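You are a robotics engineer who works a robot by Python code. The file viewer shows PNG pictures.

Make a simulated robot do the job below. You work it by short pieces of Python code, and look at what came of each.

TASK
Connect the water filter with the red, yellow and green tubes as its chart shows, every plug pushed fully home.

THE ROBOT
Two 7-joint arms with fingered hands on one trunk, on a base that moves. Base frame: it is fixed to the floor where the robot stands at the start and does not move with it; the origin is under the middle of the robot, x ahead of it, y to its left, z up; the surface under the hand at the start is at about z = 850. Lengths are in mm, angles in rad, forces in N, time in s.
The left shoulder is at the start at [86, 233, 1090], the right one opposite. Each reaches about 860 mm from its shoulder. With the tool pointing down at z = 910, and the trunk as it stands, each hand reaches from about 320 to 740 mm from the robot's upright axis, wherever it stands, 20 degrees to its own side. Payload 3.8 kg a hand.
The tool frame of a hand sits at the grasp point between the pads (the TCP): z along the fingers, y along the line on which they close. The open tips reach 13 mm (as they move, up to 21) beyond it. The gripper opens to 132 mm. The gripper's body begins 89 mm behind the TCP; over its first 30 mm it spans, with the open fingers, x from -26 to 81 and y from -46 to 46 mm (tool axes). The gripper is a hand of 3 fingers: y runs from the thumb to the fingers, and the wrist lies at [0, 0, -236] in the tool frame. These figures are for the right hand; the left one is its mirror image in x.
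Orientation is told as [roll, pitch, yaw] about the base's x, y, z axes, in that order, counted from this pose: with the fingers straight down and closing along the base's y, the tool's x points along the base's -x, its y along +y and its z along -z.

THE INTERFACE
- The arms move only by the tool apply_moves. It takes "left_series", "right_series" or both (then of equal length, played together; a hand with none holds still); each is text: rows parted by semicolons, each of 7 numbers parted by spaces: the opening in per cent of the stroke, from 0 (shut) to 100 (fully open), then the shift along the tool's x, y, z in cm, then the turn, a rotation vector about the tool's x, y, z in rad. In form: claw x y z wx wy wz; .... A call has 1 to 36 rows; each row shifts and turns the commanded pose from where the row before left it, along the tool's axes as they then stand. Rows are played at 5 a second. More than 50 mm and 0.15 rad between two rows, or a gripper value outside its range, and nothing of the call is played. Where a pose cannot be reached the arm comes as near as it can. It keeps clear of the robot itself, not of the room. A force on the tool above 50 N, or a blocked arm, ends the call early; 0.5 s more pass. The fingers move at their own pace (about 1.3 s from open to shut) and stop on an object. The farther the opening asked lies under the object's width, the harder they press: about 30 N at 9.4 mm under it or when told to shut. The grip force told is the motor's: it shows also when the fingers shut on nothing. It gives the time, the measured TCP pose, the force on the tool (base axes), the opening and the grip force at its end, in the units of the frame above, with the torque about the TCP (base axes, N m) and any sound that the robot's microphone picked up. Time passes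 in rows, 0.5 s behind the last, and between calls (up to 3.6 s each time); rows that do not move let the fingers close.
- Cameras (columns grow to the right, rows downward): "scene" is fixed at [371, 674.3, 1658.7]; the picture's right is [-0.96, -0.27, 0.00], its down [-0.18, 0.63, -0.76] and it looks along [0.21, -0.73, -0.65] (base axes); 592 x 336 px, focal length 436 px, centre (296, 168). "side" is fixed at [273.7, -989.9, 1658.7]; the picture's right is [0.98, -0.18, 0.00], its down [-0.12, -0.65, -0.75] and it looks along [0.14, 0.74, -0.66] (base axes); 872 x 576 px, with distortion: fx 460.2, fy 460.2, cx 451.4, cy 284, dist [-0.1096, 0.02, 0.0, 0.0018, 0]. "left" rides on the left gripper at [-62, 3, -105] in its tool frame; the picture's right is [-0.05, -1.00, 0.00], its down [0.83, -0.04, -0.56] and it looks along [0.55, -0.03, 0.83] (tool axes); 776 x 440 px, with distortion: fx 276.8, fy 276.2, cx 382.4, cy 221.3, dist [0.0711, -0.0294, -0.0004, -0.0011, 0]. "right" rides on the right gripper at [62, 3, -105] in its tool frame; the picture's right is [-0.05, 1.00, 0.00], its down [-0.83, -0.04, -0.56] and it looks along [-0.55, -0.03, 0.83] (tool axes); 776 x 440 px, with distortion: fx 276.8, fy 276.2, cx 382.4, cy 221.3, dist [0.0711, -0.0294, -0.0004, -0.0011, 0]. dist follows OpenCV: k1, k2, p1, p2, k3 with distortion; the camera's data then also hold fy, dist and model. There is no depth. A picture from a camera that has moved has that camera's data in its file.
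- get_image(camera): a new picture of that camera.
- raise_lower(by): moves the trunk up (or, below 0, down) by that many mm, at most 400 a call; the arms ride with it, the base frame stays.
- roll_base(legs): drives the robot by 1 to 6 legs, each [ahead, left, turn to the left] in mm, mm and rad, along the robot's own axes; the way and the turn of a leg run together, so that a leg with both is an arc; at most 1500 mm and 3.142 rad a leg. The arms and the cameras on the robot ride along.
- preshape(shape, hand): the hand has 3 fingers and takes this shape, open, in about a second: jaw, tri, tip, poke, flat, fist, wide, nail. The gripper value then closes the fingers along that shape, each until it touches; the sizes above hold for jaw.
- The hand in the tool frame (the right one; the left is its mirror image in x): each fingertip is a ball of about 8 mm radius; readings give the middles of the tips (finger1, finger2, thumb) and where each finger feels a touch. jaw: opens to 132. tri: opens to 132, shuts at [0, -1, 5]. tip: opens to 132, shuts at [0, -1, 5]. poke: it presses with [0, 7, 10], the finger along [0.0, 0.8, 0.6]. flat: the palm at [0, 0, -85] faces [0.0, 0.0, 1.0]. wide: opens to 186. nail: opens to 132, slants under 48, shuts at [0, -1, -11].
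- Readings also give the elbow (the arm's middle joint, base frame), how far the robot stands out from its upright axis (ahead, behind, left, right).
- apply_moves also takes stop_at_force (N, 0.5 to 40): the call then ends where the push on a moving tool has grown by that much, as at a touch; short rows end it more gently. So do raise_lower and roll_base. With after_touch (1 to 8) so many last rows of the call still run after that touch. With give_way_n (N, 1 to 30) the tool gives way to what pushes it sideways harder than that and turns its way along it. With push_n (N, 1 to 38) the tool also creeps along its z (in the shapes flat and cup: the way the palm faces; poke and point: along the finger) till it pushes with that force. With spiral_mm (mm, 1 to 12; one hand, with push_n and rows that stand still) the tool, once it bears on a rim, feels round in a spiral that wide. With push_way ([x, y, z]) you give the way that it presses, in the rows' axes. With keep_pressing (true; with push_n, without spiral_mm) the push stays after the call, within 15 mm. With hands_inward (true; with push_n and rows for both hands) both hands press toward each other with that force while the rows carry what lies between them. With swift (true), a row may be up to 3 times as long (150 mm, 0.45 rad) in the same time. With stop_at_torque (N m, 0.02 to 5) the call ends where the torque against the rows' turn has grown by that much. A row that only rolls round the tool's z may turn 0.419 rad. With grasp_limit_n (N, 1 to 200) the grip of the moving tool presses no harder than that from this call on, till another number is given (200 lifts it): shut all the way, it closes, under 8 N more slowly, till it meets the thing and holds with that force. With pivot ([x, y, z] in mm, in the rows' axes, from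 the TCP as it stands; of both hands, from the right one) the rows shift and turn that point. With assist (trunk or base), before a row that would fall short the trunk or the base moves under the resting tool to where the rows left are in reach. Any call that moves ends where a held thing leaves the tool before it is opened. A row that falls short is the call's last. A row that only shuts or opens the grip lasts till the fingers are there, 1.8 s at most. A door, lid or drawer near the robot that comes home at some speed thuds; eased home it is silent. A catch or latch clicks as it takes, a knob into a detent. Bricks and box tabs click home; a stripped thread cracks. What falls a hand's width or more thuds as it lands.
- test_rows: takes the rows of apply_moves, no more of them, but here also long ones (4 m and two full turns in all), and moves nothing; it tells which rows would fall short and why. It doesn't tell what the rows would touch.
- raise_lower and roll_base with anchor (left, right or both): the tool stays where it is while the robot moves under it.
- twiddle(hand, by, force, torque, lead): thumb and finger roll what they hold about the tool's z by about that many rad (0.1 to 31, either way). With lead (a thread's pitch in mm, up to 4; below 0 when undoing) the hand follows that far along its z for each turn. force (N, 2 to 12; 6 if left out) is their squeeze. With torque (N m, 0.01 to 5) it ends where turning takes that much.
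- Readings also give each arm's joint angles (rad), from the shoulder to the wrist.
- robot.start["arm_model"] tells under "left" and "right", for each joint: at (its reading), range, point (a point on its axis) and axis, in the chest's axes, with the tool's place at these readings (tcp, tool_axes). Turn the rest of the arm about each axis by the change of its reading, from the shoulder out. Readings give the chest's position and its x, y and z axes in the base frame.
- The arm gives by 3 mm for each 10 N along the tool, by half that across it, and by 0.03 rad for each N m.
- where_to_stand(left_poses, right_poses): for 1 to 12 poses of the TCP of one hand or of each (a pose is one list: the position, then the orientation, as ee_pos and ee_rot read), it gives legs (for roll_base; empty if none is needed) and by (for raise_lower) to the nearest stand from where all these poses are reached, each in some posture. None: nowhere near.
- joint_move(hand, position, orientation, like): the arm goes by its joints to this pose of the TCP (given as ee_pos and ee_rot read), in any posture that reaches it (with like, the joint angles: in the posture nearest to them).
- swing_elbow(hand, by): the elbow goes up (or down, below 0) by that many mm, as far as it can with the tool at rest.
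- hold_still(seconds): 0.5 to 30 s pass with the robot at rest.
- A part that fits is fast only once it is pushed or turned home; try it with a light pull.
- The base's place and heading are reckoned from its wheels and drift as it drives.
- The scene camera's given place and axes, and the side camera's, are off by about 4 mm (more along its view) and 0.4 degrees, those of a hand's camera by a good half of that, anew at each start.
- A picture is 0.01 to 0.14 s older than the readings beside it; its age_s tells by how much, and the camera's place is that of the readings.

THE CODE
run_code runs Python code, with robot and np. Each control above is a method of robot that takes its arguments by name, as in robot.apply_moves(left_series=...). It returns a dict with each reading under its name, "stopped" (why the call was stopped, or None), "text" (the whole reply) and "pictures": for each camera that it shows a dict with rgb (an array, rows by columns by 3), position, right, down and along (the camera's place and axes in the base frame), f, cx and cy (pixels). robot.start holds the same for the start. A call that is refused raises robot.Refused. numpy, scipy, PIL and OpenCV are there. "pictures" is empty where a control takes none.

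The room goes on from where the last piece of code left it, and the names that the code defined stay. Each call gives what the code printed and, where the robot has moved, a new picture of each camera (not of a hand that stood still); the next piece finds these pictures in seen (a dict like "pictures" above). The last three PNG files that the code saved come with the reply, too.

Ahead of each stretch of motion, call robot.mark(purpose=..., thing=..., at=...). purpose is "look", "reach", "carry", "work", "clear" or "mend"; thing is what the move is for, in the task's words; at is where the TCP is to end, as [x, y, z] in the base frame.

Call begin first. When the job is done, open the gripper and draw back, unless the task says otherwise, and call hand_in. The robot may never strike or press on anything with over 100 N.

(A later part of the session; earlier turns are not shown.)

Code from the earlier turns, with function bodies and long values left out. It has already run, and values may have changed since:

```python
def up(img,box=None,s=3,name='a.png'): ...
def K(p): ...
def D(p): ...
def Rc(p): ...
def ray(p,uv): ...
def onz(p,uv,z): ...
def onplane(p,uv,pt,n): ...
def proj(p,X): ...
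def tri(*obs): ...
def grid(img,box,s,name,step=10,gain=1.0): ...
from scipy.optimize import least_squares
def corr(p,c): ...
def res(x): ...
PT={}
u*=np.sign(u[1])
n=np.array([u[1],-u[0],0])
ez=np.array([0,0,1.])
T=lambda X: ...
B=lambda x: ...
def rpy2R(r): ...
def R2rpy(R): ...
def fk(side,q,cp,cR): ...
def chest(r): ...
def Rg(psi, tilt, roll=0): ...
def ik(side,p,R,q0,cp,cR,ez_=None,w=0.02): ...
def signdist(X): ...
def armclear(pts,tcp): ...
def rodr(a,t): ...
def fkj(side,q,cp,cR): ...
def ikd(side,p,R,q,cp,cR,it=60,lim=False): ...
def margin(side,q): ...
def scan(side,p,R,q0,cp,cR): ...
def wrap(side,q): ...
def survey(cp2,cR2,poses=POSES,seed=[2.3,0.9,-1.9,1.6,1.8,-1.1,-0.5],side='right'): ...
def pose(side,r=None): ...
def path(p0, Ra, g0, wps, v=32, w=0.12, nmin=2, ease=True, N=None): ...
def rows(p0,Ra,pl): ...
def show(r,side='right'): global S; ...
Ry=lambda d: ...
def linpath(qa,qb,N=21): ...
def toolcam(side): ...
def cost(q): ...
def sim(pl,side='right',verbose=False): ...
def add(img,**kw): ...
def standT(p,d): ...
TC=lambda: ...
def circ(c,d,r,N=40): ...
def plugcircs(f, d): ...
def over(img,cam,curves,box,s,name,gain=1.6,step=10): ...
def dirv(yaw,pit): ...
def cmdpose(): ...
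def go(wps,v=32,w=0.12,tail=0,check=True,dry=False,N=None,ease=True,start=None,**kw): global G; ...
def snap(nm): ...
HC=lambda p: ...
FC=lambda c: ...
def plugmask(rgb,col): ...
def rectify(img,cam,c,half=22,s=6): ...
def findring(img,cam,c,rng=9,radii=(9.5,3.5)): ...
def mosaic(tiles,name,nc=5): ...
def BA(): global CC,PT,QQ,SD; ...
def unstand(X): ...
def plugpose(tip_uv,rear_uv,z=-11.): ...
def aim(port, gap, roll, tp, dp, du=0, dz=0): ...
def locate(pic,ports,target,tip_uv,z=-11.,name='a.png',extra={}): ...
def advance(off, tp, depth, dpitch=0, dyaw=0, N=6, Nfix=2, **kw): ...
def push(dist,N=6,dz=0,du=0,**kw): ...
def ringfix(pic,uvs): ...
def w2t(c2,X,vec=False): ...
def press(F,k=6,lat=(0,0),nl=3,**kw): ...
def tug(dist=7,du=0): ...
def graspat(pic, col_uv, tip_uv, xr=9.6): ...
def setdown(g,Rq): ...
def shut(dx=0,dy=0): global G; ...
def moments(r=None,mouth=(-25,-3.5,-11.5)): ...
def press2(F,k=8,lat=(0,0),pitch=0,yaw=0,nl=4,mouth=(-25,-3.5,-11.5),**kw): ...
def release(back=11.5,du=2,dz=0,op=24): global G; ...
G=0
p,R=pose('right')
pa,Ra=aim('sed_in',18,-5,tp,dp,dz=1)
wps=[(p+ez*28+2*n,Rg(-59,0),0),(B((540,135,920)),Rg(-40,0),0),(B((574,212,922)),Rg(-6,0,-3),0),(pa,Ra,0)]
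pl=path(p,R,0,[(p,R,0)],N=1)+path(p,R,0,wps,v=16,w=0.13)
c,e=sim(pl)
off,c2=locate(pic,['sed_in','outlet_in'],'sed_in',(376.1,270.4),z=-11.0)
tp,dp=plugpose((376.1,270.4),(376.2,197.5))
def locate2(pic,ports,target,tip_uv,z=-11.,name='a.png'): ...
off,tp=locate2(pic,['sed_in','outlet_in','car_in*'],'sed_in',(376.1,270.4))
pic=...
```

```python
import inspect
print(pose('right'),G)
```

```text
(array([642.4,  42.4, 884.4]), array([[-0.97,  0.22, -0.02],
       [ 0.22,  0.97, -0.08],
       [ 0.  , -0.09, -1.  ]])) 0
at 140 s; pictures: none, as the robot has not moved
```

```python
robot.mark(purpose='work',thing='red tube plug into sediment filter IN',at=[float(x) for x in pose('right')[0]+n*10])
r=press(21,10,lat=(-1.8,0.3),nl=5,grasp_limit_n=18)
print(r['text'][-700:])
pic=snap('r2p');grid(pic['rgb'],(330,160,430,330),6,'a.png')
```

```text
t 142.3 stopped None | T [613.4 227.5 884.5] psi 4.3 tilt -0.7 F [-19.9   1.6   2.3] tq [-0.08, -0.23, 0.04] w 6.8 ff 18.1
 q [1.883, 1.192, -1.854, 1.588, 1.789, -1.218, -0.656] elbow [ 437.   39. 1236.] clr [ 84.  48. 130.] chest [147.0, 350.7, 1155.1] base [140.1, 353.6, -0.011]
 > right_fingertips: [[11.9, 10.8, -9.5], [-11.9, 10.6, -10.8], [-0.4, -14.4, -12.9]]
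 > right_touch: [[9.3, 5.9, -11.0], [-11.4, 5.8, -11.7], [0.5, -7.8, -12.4]]
 > right joints allow a turn about the tool's z of: [3.84, -2.269]
 > heard: snap
moved [11.26 -0.23  0.1 ]
right_torque: [-0.08, -0.23, 0.04]
right_width: 6.8
right_finger_force: 18.1
right_shape: nail
right_fingertips: [[11.9, 10.8, -9.5], [-11.9, 10.6, -10.8], [-0.4, -14.4, -12.9]]
right_touch: [[9.3, 5.9, -11.0], [-11.4, 5.8, -11.7], [0.5, -7.8, -12.4]]
right_joint angles: [1.883, 1.192, -1.854, 1.588, 1.789, -1.218, -0.656]
right_elbow: [429.5, -90.5, 1236.5]
right joints allow a turn about the tool's z of: [3.84, -2.269]
trunk travel left (down, up): [-450.0, 31.0]
robot x, y, heading: [140.1, 353.6, -0.011]
stands out: [575.0, 280.0, 566.0, 518.0]
chest position: [147.0, 350.7, 1155.1]
chest axes: [[0.9659, -0.0111, -0.2588], [0.0113, 0.9999, -0.0007], [0.2588, -0.0022, 0.9659]]
heard: snap
at 142 s; pictures: scene, right, side, a.png
```

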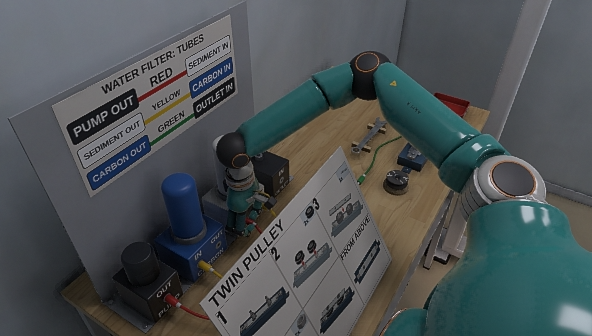

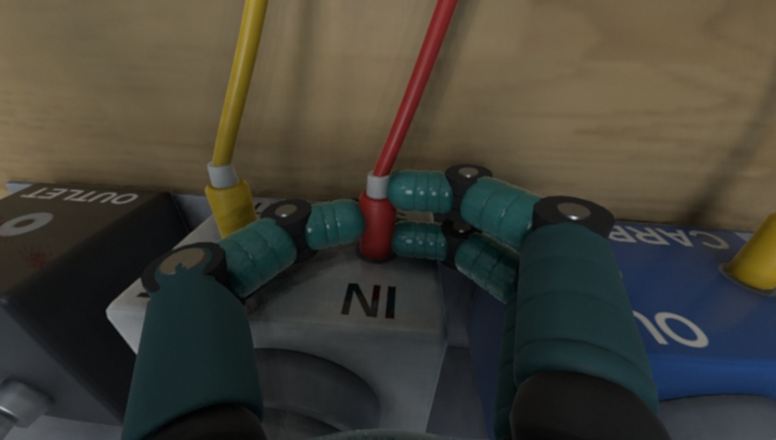

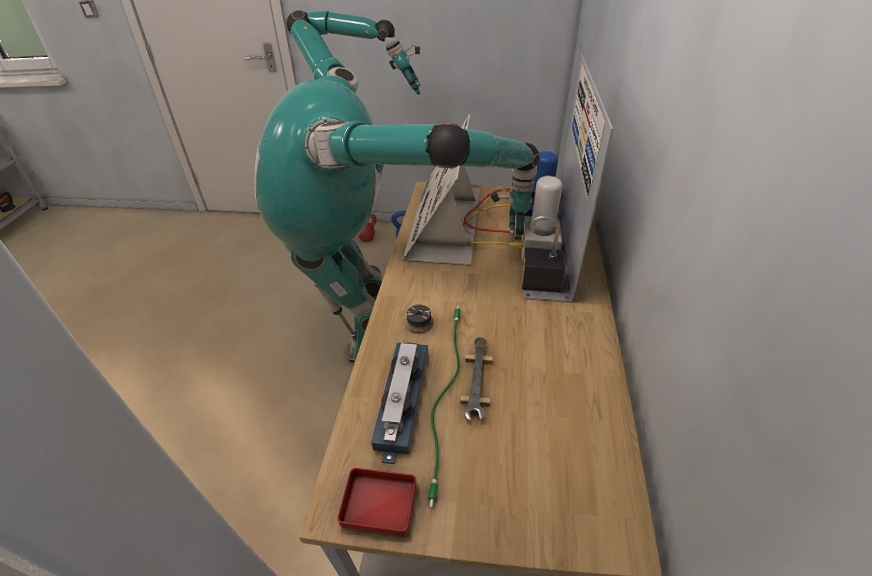

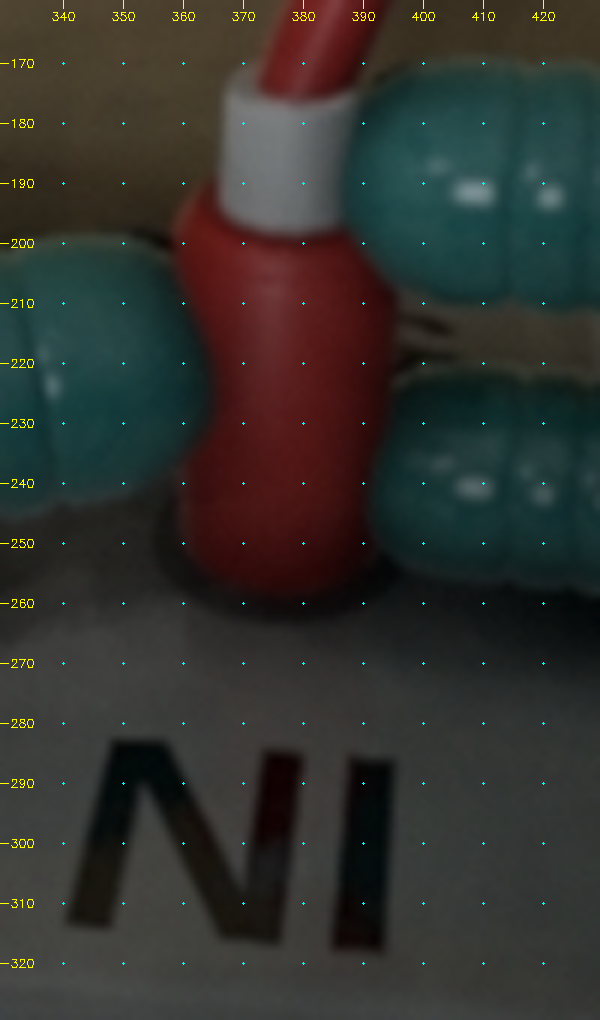

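```python
robot.mark(purpose='clear',thing='red tube plug',at=[float(x) for x in pose('right')[0]-n*12+ez*45])
r=release(11.5,1.8,0,op=19)
```

```text
t 144.0 stopped None | T [611.3 227.9 884.3] psi 4.2 tilt -0.4 F [0.3 0.2 0.3] tq [-0.01, -0.02, 0.0] w 24.9 ff 0.1
 q [1.885, 1.201, -1.85, 1.613, 1.777, -1.215, -0.632] elbow [ 434.   35. 1239.] clr [ 85.  48. 126.] chest [147.9, 350.1, 1155.3] base [140.1, 353.6, -0.011]
 > right_fingertips: [[12.2, 20.7, -11.2], [-11.7, 20.8, -10.2], [-0.1, -21.7, -12.3]]
 > right joints allow a turn about the tool's z of: [3.665, -2.269]
at 144 s; pictures: scene, right, side
```

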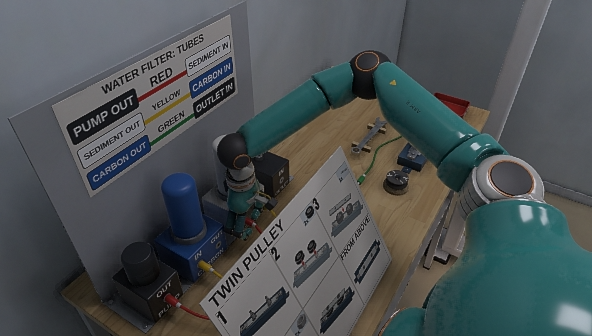

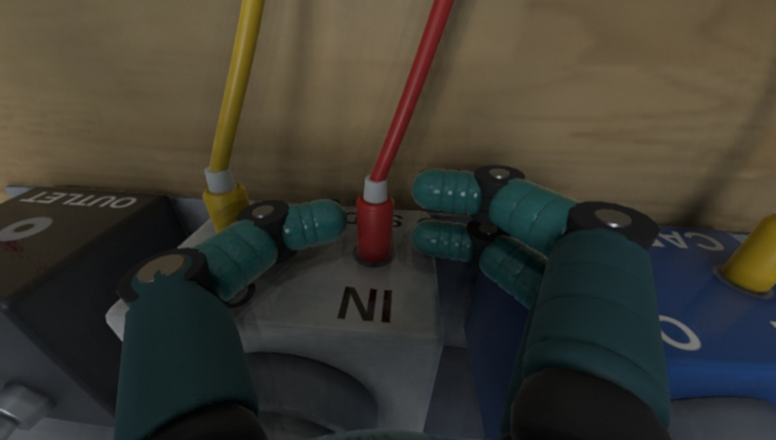

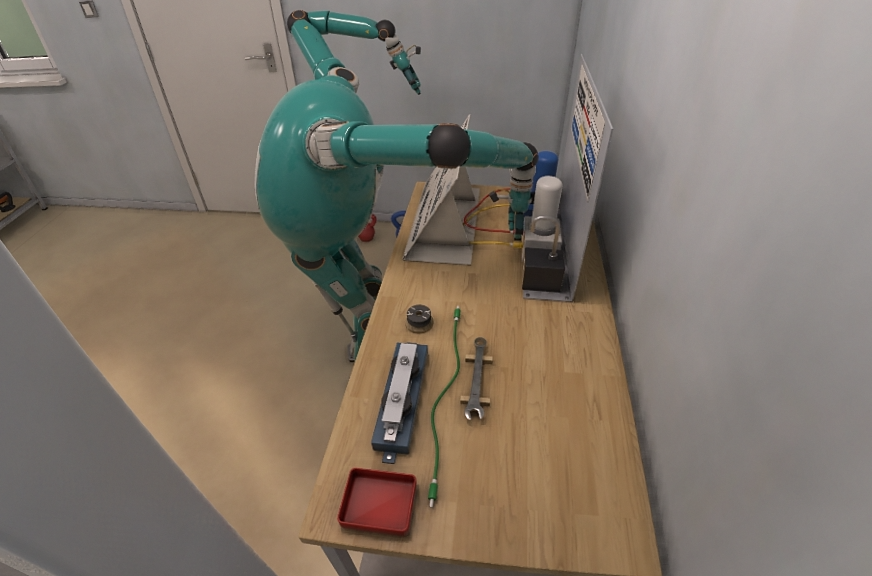

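```python
p,R=pose('right')
w=[(p-n*7+ez*16,R,19),(B((590,215,945)),Rg(6,0,-2),19),(B((560,110,955)),Rg(30,0),19),(B((510,0,945)),Rg(62,0),19),(B((478,-78,905)),Rg(87,0),18.5),(B((475,-86,875)),Rg(90,0),18.5)]
pl=go(w,dry=True)
print([j['range'] for j in robot.start['arm_model']['right']['joints']] if 'joints' in robot.start['arm_model']['right'] else robot.start['arm_model']['right'])
t=robot.test_rows(right_series=rows(p,R,pl));print(t['text'])
grid(seen['side']['rgb'],(390,170,590,370),5,'a.png')
```

```text
[607. 228. 894.] 0 [ 1.9   1.21 -1.85  1.63  1.78 -1.23 -0.62] [ 434.   32. 1242.] 52
[599. 225. 919.] 0 [ 1.94  1.27 -1.83  1.69  1.8  -1.26 -0.63] [ 425.   19. 1254.] 62
[590. 215. 945.] 0 [ 1.98  1.35 -1.81  1.74  1.83 -1.29 -0.67] [ 410.   -1. 1264.] 73
[581. 195. 950.] 0 [ 1.98  1.42 -1.81  1.79  1.82 -1.29 -0.81] [ 396.  -21. 1266.] 73
[573. 162. 953.] 0 [ 1.97  1.52 -1.81  1.83  1.82 -1.3  -0.98] [ 375.  -45. 1265.] 74
[565. 128. 955.] 0 [ 1.96  1.62 -1.81  1.86  1.81 -1.3  -1.17] [ 352.  -68. 1264.] 77
[556. 100. 955.] 0 [ 1.95  1.7  -1.81  1.88  1.81 -1.31 -1.35] [ 332.  -85. 1262.] 74
[546.  76. 954.] 0 [ 1.94  1.78 -1.82  1.91  1.8  -1.31 -1.52] [ 313.  -99. 1260.] 71
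[535.  52. 952.] 0 [ 1.93  1.84 -1.83  1.93  1.79 -1.31 -1.68] [ 294. -110. 1258.] 73
[524.  30. 950.] 0 [ 1.92  1.91 -1.83  1.94  1.78 -1.31 -1.85] [ 275. -120. 1256.] 80
[514.   8. 946.] 0 [ 1.91  1.97 -1.84  1.95  1.77 -1.31 -2.02] [ 257. -128. 1255.] 92
[504. -14. 942.] 0 [ 1.9   2.02 -1.86  1.95  1.77 -1.3  -2.2 ] [ 240. -134. 1253.] 107
[494. -39. 934.] 0 [ 1.88  2.08 -1.88  1.94  1.76 -1.28 -2.39] [ 224. -139. 1251.] 126
[485. -61. 922.] 0 [ 1.86  2.11 -1.92  1.92  1.75 -1.24 -2.57] [ 212. -142. 1250.] 146
[478. -77. 907.] 0 [ 1.84  2.13 -1.96  1.9   1.75 -1.19 -2.73] [ 207. -143. 1249.] 160
[476. -84. 887.] 0 [ 1.82  2.11 -2.01  1.88  1.75 -1.12 -2.8 ] [ 211. -143. 1249.] 166
[475. -86. 875.] 0 [ 1.8   2.1  -2.04  1.87  1.74 -1.07 -2.82] [ 215. -142. 1249.] 168
sim: rows 17 err 0.0 clr 52 margin 0.18 q [ 1.8   2.1  -2.04  1.87  1.74 -1.07 -2.82] elbow [ 215. -142. 1249.]
{'at': [0.86935, 2.49355, 0.23318, 1.65806, -0.54559, 2.00713, 2.07869], 'range': [[-1.15192, 2.96706], [-0.40143, 2.56563], [-2.56563, 2.56563], [0.03491, 2.51327], [-2.86234, 2.86234], [-2.00713, 2.00713], [-3.00197, 3.00197]], 'point': [[20.0, -173.9, 0.0], [35.6, -240.8, 6.9], [-7.5, -305.1, 64.9], [-93.7, -443.7, 223.5], [-56.0, -420.4, 312.8], [49.6, -331.2, 460.6], [74.0, -331.2, 411.4]], 'axis': [[0.0, -0.9553, 0.2955], [-0.6453, -0.2257, -0.7298], [-0.4456, -0.6648, 0.5996], [-0.7529, 0.6407, 0.1509], [0.5214, 0.4407, 0.7307], [-0.4352, 0.8739, -0.2165], [0.4448, -0.0004, -0.8956]], 'slides': [False, False, False, False, False, False, False], 'tcp': [154.7, -331.3, 248.9], 'tool_axes': [[-0.8956, 0.0003, -0.4448], [0.0005, 1.0, -0.0002], [0.4448, -0.0004, -0.8956]]}
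every row is in reach
right fingertips at the last pose, as now bent (base frame): [[404.0, -226.0, 886.0], [411.0, -203.0, 886.0], [449.0, -227.0, 887.0]]
at 144 s; pictures: scene, side, a.png
```

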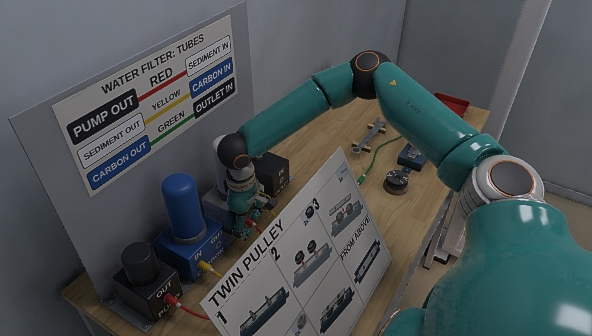

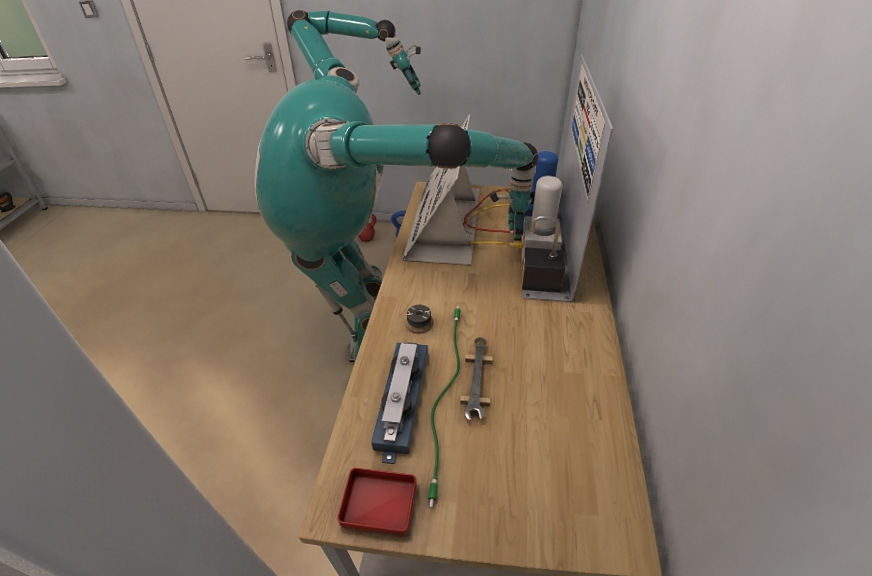

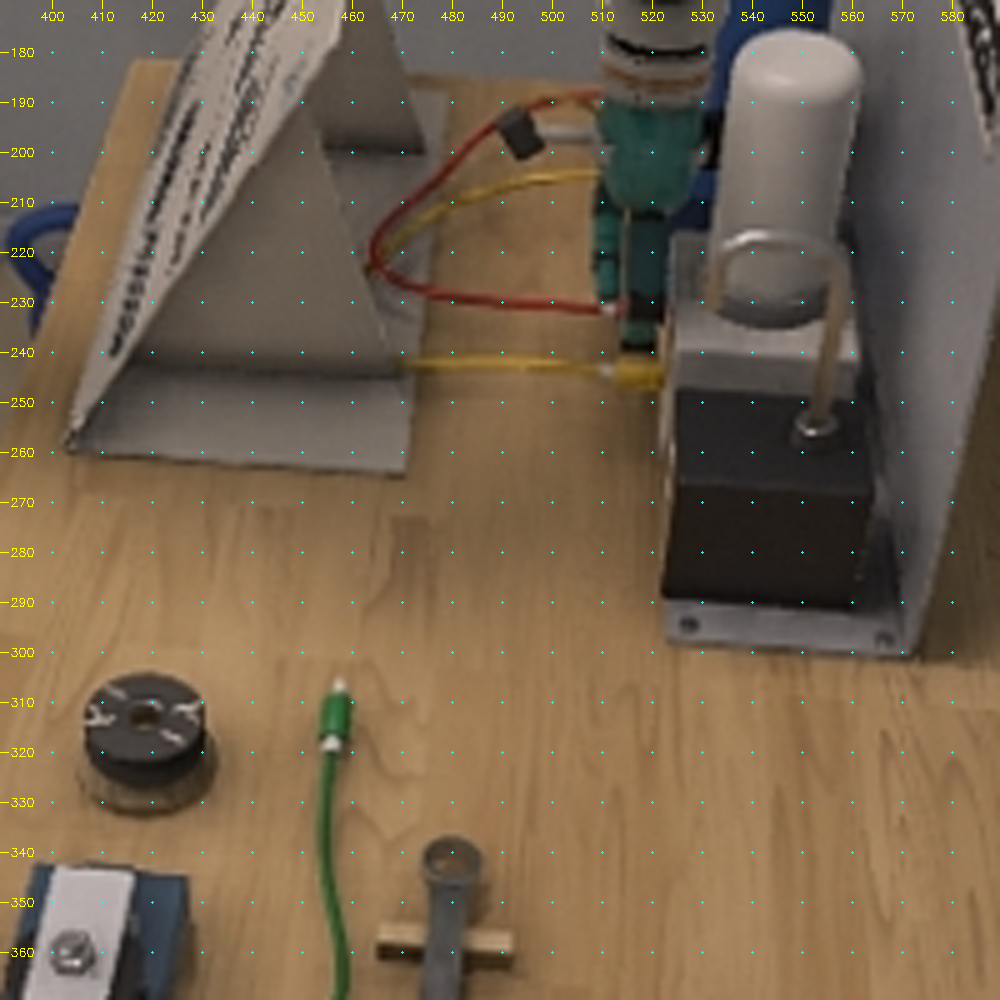

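```python
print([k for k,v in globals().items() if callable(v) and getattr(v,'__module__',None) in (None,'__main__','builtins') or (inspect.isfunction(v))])
grid(seen['side']['rgb'],(395,290,495,370),9,'a.png')
grid(seen['scene']['rgb'],(345,140,435,215),10,'b.png')
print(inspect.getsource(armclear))
```

```text
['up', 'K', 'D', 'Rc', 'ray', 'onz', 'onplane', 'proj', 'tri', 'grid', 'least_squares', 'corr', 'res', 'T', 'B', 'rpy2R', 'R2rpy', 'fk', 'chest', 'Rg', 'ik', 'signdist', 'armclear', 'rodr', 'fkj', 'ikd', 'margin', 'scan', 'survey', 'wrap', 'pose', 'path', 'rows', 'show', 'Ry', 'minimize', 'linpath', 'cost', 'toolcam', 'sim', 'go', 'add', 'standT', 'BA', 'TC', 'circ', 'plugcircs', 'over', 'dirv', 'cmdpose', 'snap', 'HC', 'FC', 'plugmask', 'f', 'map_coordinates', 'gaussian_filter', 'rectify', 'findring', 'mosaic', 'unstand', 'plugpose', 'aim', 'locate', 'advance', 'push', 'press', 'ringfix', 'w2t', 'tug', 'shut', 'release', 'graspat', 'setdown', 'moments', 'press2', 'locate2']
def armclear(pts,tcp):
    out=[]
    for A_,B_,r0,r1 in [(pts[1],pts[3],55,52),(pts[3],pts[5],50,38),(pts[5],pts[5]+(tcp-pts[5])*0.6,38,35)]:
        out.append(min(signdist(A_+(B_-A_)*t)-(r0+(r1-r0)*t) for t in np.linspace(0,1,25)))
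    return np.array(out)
at 144 s; pictures: a.png, b.png
```

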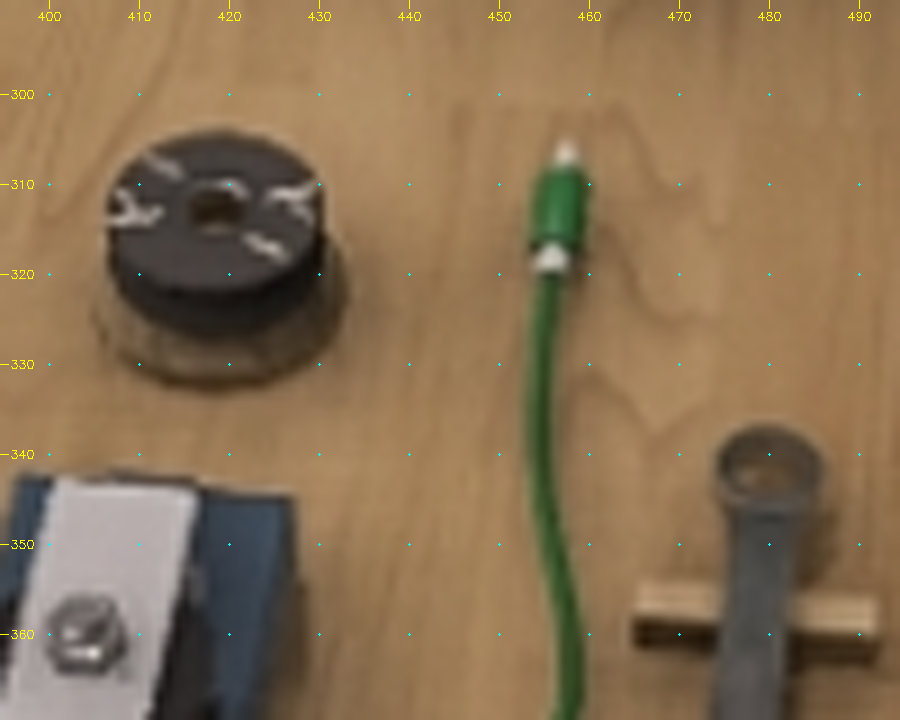

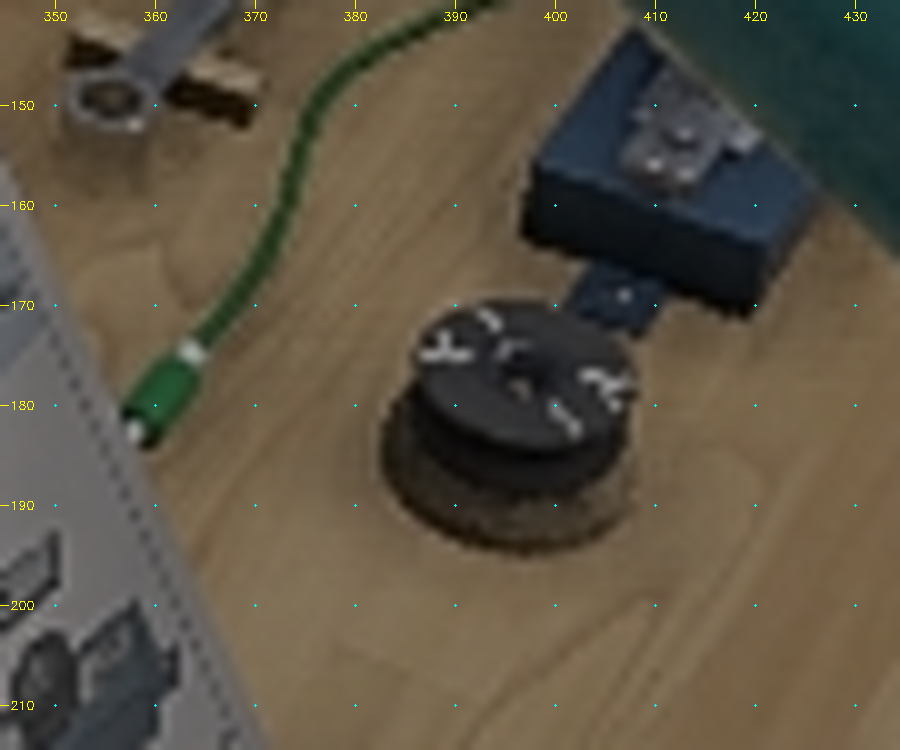

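```python
cs,cc=FC('side'),FC('scene')
def tri2(a,b):
    A=np.zeros((3,3));y=np.zeros(3)
    for c,uv in ((cs,a),(cc,b)):
        d=onz(c,uv,850)-c['position'];d/=np.linalg.norm(d);M=np.eye(3)-np.outer(d,d);A+=M;y+=M@c['position']
    X=np.linalg.solve(A,y);return T(X),proj(cs,X[None])[0]-a,proj(cc,X[None])[0]-b
print('pulley top',tri2((418.4,312.8),(396.9,176.9)))
z=tri2((418.4,312.8),(396.9,176.9))[0][2]
print(T(onz(cs,(430.3,313),z)),T(onz(cs,(406.4,313),z)),T(onz(cs,(418.4,304),z)))
print('dish',T(onz(cs,(433.3,322),853)),T(onz(cs,(404.7,323),853)),T(onz(cs,(419,332.5),850)))
print('collar',tri2((455.8,318.4),(363.7,174.8)))
print('plug',T(onz(cs,(455.8,318.4),858)),T(onz(cs,(457.4,306.4),858)))
print('wrench',tri2((480,341.6),(355.4,149.5)))
for uv in [(455,330),(454.5,338),(456,350),(458,362),(457.8,368),(455,378),(446,390),(437,402),(433.5,412),(434,425),(437,445),(437,462),(435,478),(434,482),(431.5,505)]: print(T(onz(cs,uv,853)).round())
for uv in [(465,356),(465,360),(492,358),(461,399),(490,402),(427,345),(415,447),(417,475),(410,533)]: print(uv,T(onz(cs,uv,862)).round())
```

```text
pulley top (array([ 386.74, -114.7 ,  883.07]), array([-0.11,  0.01]), array([-0.1 , -0.02]))
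[ 415.26 -112.07  883.07] [ 358.69 -118.56  883.07] [382.04 -84.85 883.07]
dish [ 421.67 -112.09  853.  ] [ 353.39 -123.33  853.  ] [ 392.26 -147.3   850.  ]
collar (array([ 474.52, -100.48,  859.59]), array([-0.27,  0.05]), array([-0.23, -0.08]))
plug [474.99 -98.7  858.  ] [474.59 -56.83 858.  ]
wrench (array([ 538.3 , -177.06,  869.71]), array([-0.06,  0.01]), array([-0.05, -0.02]))
[ 477. -132.  853.]
[ 478. -158.  853.]
[ 485. -194.  853.]
[ 494. -228.  853.]
[ 495. -245.  853.]
[ 492. -272.  853.]
[ 476. -306.  853.]
[ 461. -337.  853.]
[ 457. -362.  853.]
[ 462. -392.  853.]
[ 474. -434.  853.]
[ 479. -469.  853.]
[ 479. -501.  853.]
[ 479. -509.  853.]
[ 480. -551.  853.]
(465, 356) [ 508. -216.  862.]
(465, 360) [ 509. -228.  862.]
(492, 358) [ 568. -215.  862.]
(461, 399) [ 510. -331.  862.]
(490, 402) [ 570. -331.  862.]
(427, 345) [ 419. -194.  862.]
(415, 447) [ 434. -448.  862.]
(417, 475) [ 447. -503.  862.]
(410, 533) [ 452. -606.  862.]
at 144 s; pictures: none, as the robot has not moved
```

```python
tc=TC()
for nm,uv,x in [('f1 dist joint',(497,174),23),('f1 mid joint',(612,216),24),('f1 mid outer',(658,225),22),('f1 dist outer',(521,178),22),('f1 tip',(437,192),12),('th dist',(262,213),11),('th mid',(160,268),12),('th mid outer',(117,290),10)]:
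    print(nm,onplane(tc,uv,[x,0,0],np.array([1.,0,0])).round(1))
```

```text
f1 dist joint [ 23.   38.  -24.9]
f1 mid joint [ 24.   53.7 -51.9]
f1 mid outer [ 22.   63.3 -53.3]
f1 dist outer [ 22.   44.8 -26.6]
f1 tip [ 12.   21.8 -14.4]
th dist [ 11.  -40.9 -21.9]
th mid [ 12.  -57.6 -49.3]
th mid outer [ 10.  -65.8 -54.6]
at 144 s; pictures: none, as the robot has not moved
```

```python
p,R=pose('right')
g=unstand(B((475,-85,875)))
print(T(g))
w=[(p-n*7+ez*16,R,19),(B((590,215,945)),Rg(6,0,-2),19),(B((560,110,955)),Rg(30,0),19),(B((510,0,945)),Rg(62,0),19),(g+ez*30+u*7+n*3,Rg(87,0),18.5),(g,Rg(90,0),18.5)]
robot.mark(purpose='reach',thing='green tube, first plug',at=[float(x) for x in g-ez*28])
r=go(w)
pic=snap('g1h');grid(pic['rgb'],(330,125,440,255),7,'a.png',gain=1.3)
```

```text
[474.47 -90.14 875.  ]
sim: rows 17 err 0.0 clr 52 margin 0.17 q [ 1.8   2.1  -2.04  1.87  1.75 -1.07 -2.83] elbow [ 214. -142. 1248.]
t 147.8 stopped None | T [472.  -90.8 875.1] psi 90.0 tilt -0.1 F [0.4 0.7 0.4] tq [0.02, 0.02, -0.01] w 25.5 ff 0.1
 q [1.723, 2.115, -1.96, 1.881, 1.759, -1.068, -2.838] elbow [ 213. -143. 1250.] clr [225. 171. 171.] chest [150.7, 350.8, 1153.0] base [140.1, 353.6, -0.011]
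 > right_fingertips: [[12.2, 20.7, -11.2], [-11.7, 20.8, -10.2], [-0.1, -21.6, -11.8]]
 > right joints allow a turn about the tool's z of: [5.76, -0.175]
at 148 s; pictures: scene, right, side, a.png
```

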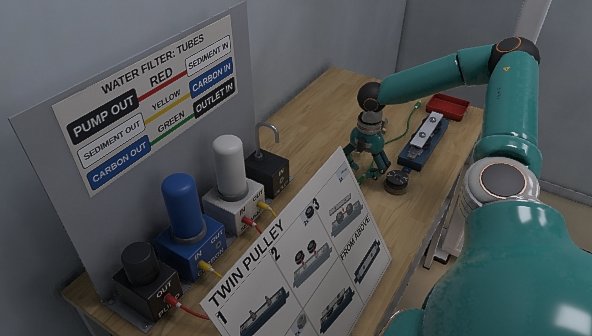

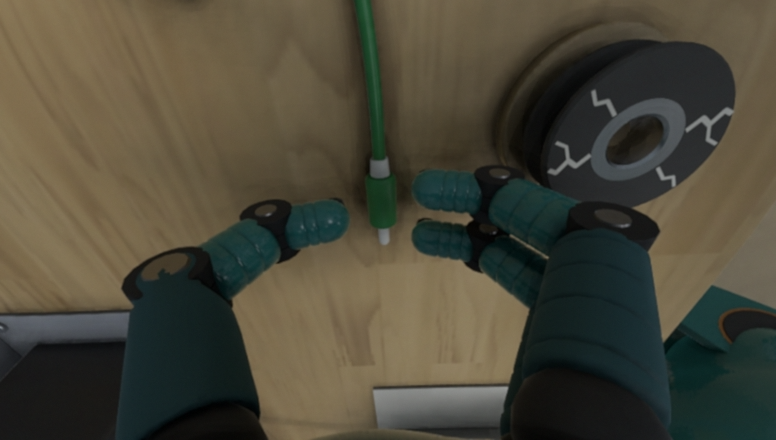

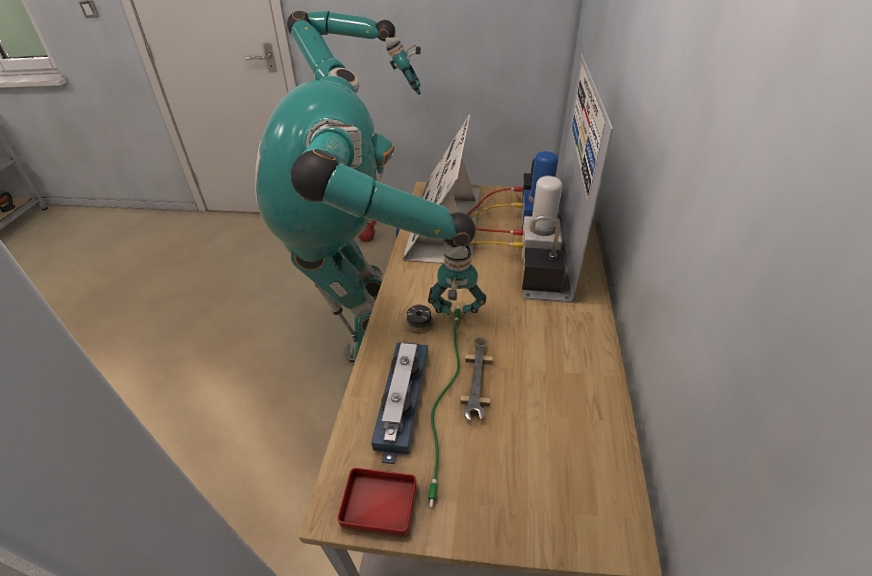

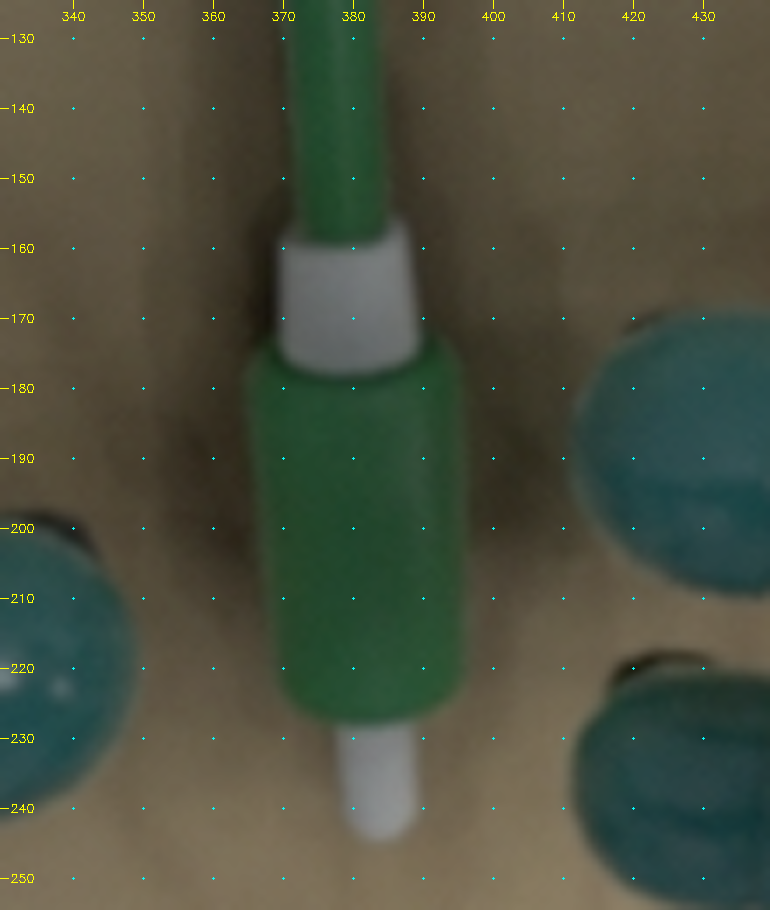

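```python
g,Rq=graspat(pic,(379.6,178),(383.9,239.7),xr=9.4)
p,R=pose('right');q=dict(TC());q['position']=p+R@q['position']
for k in ['right','down','along']:q[k]=R@q[k]
for uv in [(541,165),(548,185),(565,200),(545,135),(638,138)]:
    X=onz(q,uv,883);print(uv,T(X).round(1),(Rq.T@(X-g)).round(1))
```

```text
psi 90.1 L 40.1 g [471.13 -87.33 847.  ]
(541, 165) [ 411.5 -108.2  883. ] [ 20.8  59.6 -36. ]
(548, 185) [406.7 -99.7 883. ] [ 12.2  64.5 -36. ]
(565, 200) [398.2 -92.5 883. ] [  5.1  72.9 -36. ]
(545, 135) [ 413.2 -119.3  883. ] [ 31.9  58.  -36. ]
(638, 138) [ 381.4 -116.1  883. ] [ 28.6  89.8 -36. ]
at 148 s; pictures: none, as the robot has not moved
```

```python
robot.mark(purpose='reach',thing='green tube, first plug',at=[float(x) for x in g])
setdown(g,Rq)
pic=snap('g1d');grid(pic['rgb'],(330,160,430,290),7,'a.png',gain=1.3)
```

```text
sim: rows 5 err 0.0 clr 170 margin 0.16 q [ 1.69  2.07 -2.02  1.88  1.75 -0.97 -2.82] elbow [ 226. -138. 1248.]
t 149.3 stopped None | T [473.  -87.4 848.8] psi 90.0 tilt -0.1 F [-0.2 -0.8  0.3] tq [0.04, 0.0, -0.02] w 25.5 ff 0.1
 q [1.681, 2.066, -2.007, 1.874, 1.751, -0.972, -2.819] elbow [ 228. -137. 1249.] clr [222. 170. 170.] chest [150.7, 350.8, 1153.0] base [140.1, 353.6, -0.011]
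 > right_fingertips: [[12.2, 20.7, -11.2], [-11.7, 20.8, -10.2], [-0.1, -21.6, -11.8]]
 > right joints allow a turn about the tool's z of: [5.76, -0.175]
t 150.1 stopped None | T [472.3 -86.1 848.1] psi 90.0 tilt -0.1 F [ 0.3 -0.6  0.9] tq [0.05, 0.02, 0.02] w 25.6 ff 0.0
 q [1.679, 2.061, -2.009, 1.873, 1.751, -0.963, -2.817] elbow [ 227. -135. 1250.] clr [221. 169. 169.] chest [150.6, 351.0, 1153.0] base [140.1, 353.5, -0.011]
 > right_fingertips: [[12.2, 20.7, -11.2], [-11.7, 20.8, -10.2], [-0.1, -21.6, -11.8]]
 > right_touch: [[10.0, 17.2, -2.8], [-13.2, 18.0, -2.3], [-0.1, -21.6, -2.8]]
 > right joints allow a turn about the tool's z of: [5.76, -0.175]
at 150 s; pictures: scene, right, side, a.png
```

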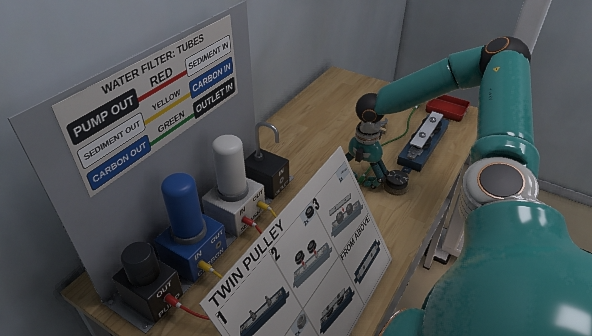

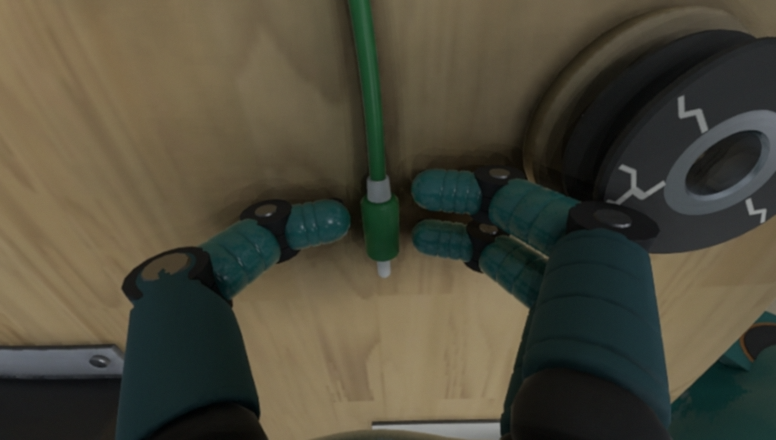

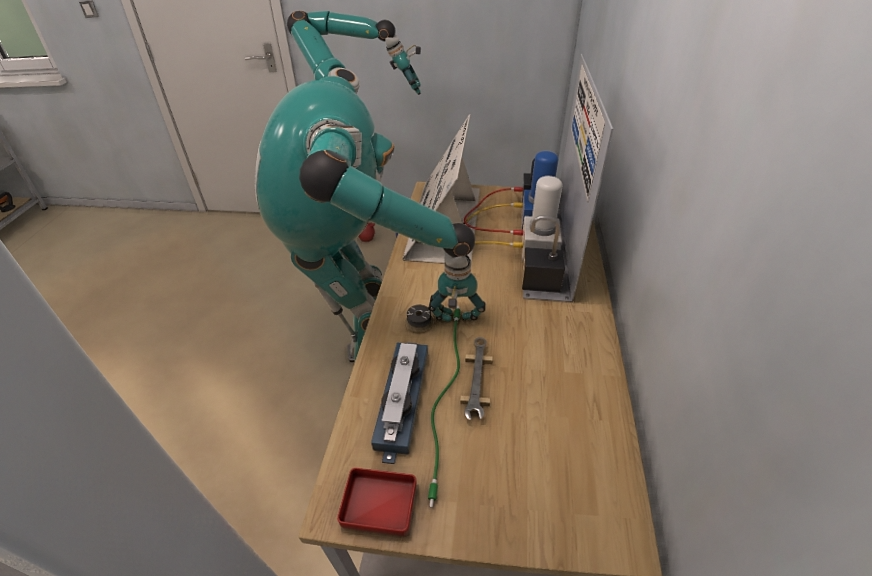

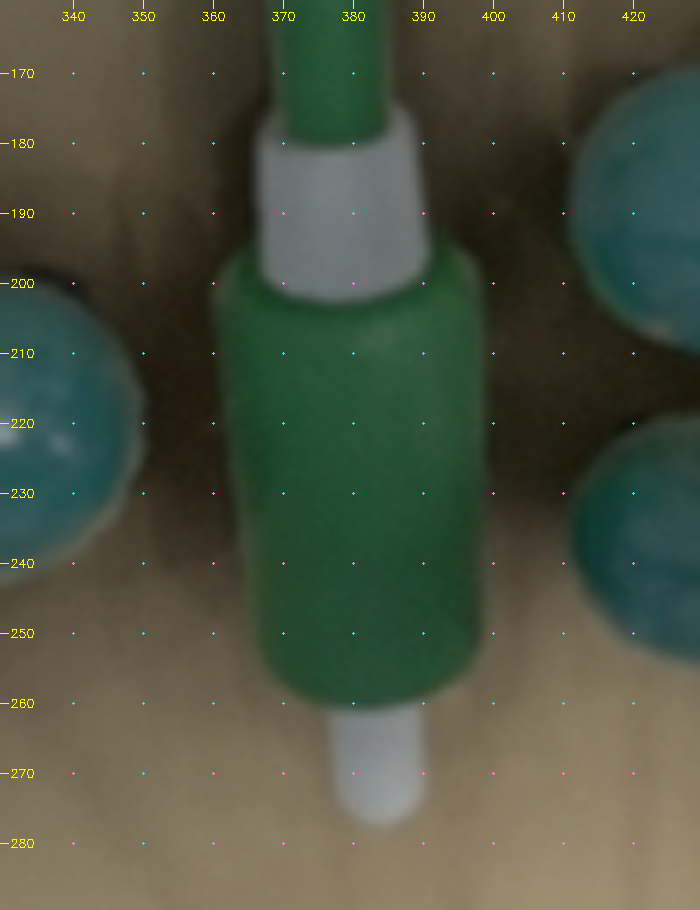

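```python
r=shut(-0.5,0.3)
pic=snap('g1s');grid(pic['rgb'],(330,160,430,290),7,'a.png',gain=1.3)
```

```text
t 151.4 stopped None | T [471.5 -86.6 845.9] psi 90.0 tilt -0.1 F [ 0.  -1.1  1.9] tq [0.05, 0.02, 0.03] w 11.1 ff 5.4
 q [1.677, 2.059, -2.011, 1.873, 1.749, -0.963, -2.815] elbow [ 229. -134. 1250.] clr [221. 169. 169.] chest [150.7, 350.9, 1153.0] base [140.1, 353.5, -0.011]
 > right_fingertips: [[12.4, 11.1, -10.6], [-12.6, 11.2, -11.1], [-0.5, -16.4, -13.2]]
 > right_touch: [[9.0, 7.2, -9.1], [-10.4, 8.7, -8.2], [-0.1, -9.1, -10.8]]
 > right joints allow a turn about the tool's z of: [5.76, -0.175]
at 151 s; pictures: scene, right, side, a.png
```

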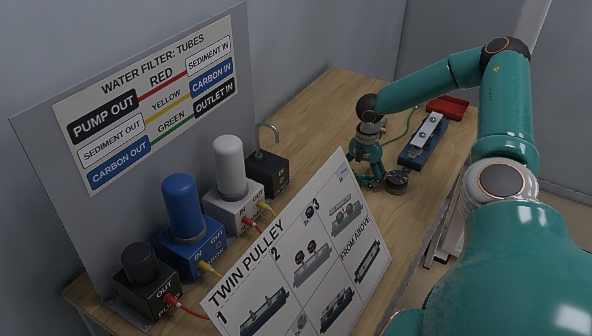

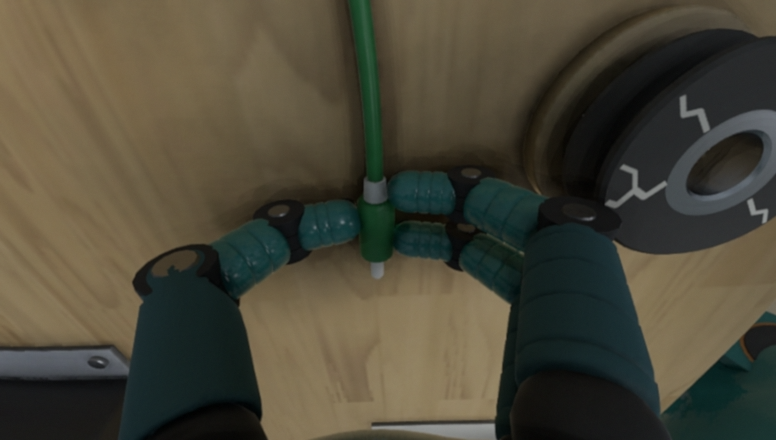

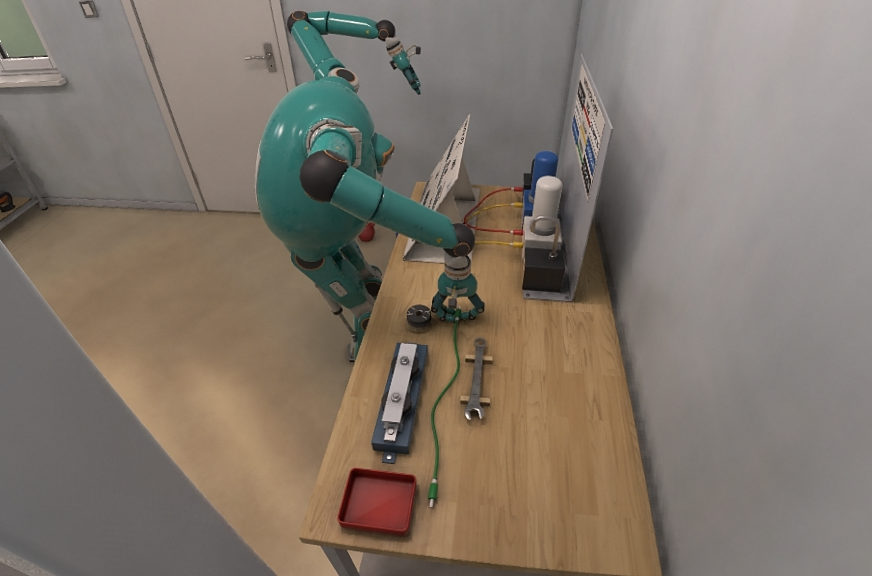

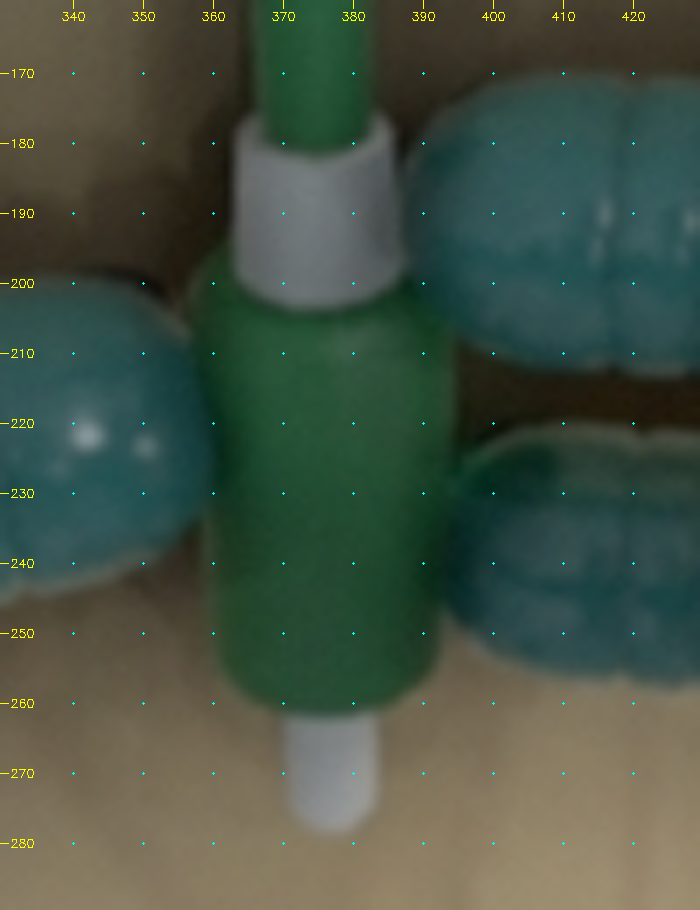

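```python
tp,dp=plugpose((377,271),(376.5,197))
pa,Ra=aim('car_out',18,5,tp,dp,dz=1);print(T(pa))
p,R=pose('right')
w=[(p+ez*14+u*2,R,0),(B((477,-55,900)),Rg(88,0),0),(B((500,30,935)),Rg(72,0),0),(B((548,120,942)),Rg(48,0),0),(B((574,220,942)),Rg(24,0,2),0),(B((584,295,925)),Rg(8,0,4),0),(pa-n*3+ez*12-u*3,Ra,0),(pa,Ra,0)]
pl=go(w,v=26,w=0.1,dry=True)
pl=[(p,R,0)]+pl
t=robot.test_rows(right_series=rows(p,R,pl));print(t['text'][:300])
```

```text
tip [-30.31  -3.18 -11.  ] rear [  9.27  -0.83 -11.  ] len 39.7 yaw -3.4
[584.19 317.97 884.17]
[471. -86. 854.] 0 [ 1.69  2.08 -1.99  1.88  1.75 -0.99 -2.82] [ 224. -138. 1249.] 168
[472. -80. 871.] 0 [ 1.71  2.1  -1.95  1.91  1.75 -1.05 -2.79] [ 216. -139. 1251.] 162
[475. -64. 892.] 0 [ 1.74  2.12 -1.9   1.94  1.74 -1.13 -2.73] [ 213. -140. 1252.] 146
[479. -46. 906.] 0 [ 1.76  2.11 -1.86  1.98  1.74 -1.18 -2.62] [ 217. -139. 1252.] 129
[484. -24. 918.] 0 [ 1.78  2.08 -1.82  2.01  1.74 -1.22 -2.48] [ 225. -137. 1252.] 109
[490.  -0. 928.] 0 [ 1.8   2.04 -1.79  2.03  1.75 -1.25 -2.33] [ 238. -133. 1253.] 89
[498.  23. 934.] 0 [ 1.82  1.99 -1.77  2.04  1.75 -1.27 -2.19] [ 253. -128. 1253.] 70
[507.  45. 937.] 0 [ 1.83  1.93 -1.75  2.04  1.75 -1.28 -2.05] [ 271. -122. 1253.] 58
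[518.  65. 939.] 0 [ 1.84  1.87 -1.74  2.02  1.76 -1.29 -1.9 ] [ 290. -113. 1253.] 52
[530.  85. 941.] 0 [ 1.85  1.8  -1.73  1.99  1.77 -1.29 -1.76] [ 310. -102. 1253.] 53
[542. 106. 942.] 0 [ 1.86  1.73 -1.72  1.96  1.78 -1.3  -1.63] [ 328.  -90. 1253.] 59
[551. 127. 942.] 0 [ 1.87  1.67 -1.72  1.93  1.78 -1.3  -1.5 ] [ 345.  -78. 1252.] 63
[558. 149. 942.] 0 [ 1.88  1.6  -1.71  1.9   1.8  -1.29 -1.37] [ 361.  -65. 1252.] 62
[564. 172. 942.] 0 [ 1.89  1.54 -1.71  1.87  1.81 -1.29 -1.24] [ 376.  -50. 1252.] 62
[569. 195. 942.] 0 [ 1.9   1.48 -1.71  1.85  1.82 -1.29 -1.11] [ 389.  -36. 1251.] 62
[574. 219. 942.] 0 [ 1.91  1.42 -1.7   1.82  1.83 -1.28 -0.98] [ 402.  -20. 1251.] 63
[579. 244. 940.] 0 [ 1.91  1.35 -1.7   1.78  1.84 -1.27 -0.86] [ 414.   -3. 1250.] 64
[583. 270. 935.] 0 [ 1.91  1.28 -1.7   1.75  1.84 -1.25 -0.74] [ 426.   16. 1247.] 62
[584. 292. 927.] 0 [ 1.91  1.23 -1.71  1.72  1.84 -1.22 -0.62] [ 435.   31. 1243.] 60
[582. 309. 910.] 0 [ 1.89  1.19 -1.72  1.72  1.82 -1.17 -0.52] [ 442.   42. 1237.] 51
[582. 316. 893.] 0 [ 1.86  1.16 -1.73  1.71  1.79 -1.13 -0.47] [ 446.   49. 1228.] 43
[584. 318. 884.] 0 [ 1.85  1.14 -1.73  1.7   1.79 -1.11 -0.48] [ 448.   52. 1224.] 39
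sim: rows 22 err 0.0 clr 39 margin 0.19 q [ 1.85  1.14 -1.73  1.7   1.79 -1.11 -0.48] elbow [ 448.   52. 1224.]
every row is in reach
right fingertips at the last pose, as now bent (base frame): [[643.0, 146.0, 897.0], [667.0, 141.0, 897.0], [649.0, 117.0, 897.0]]
at 151 s; pictures: scene, side
```

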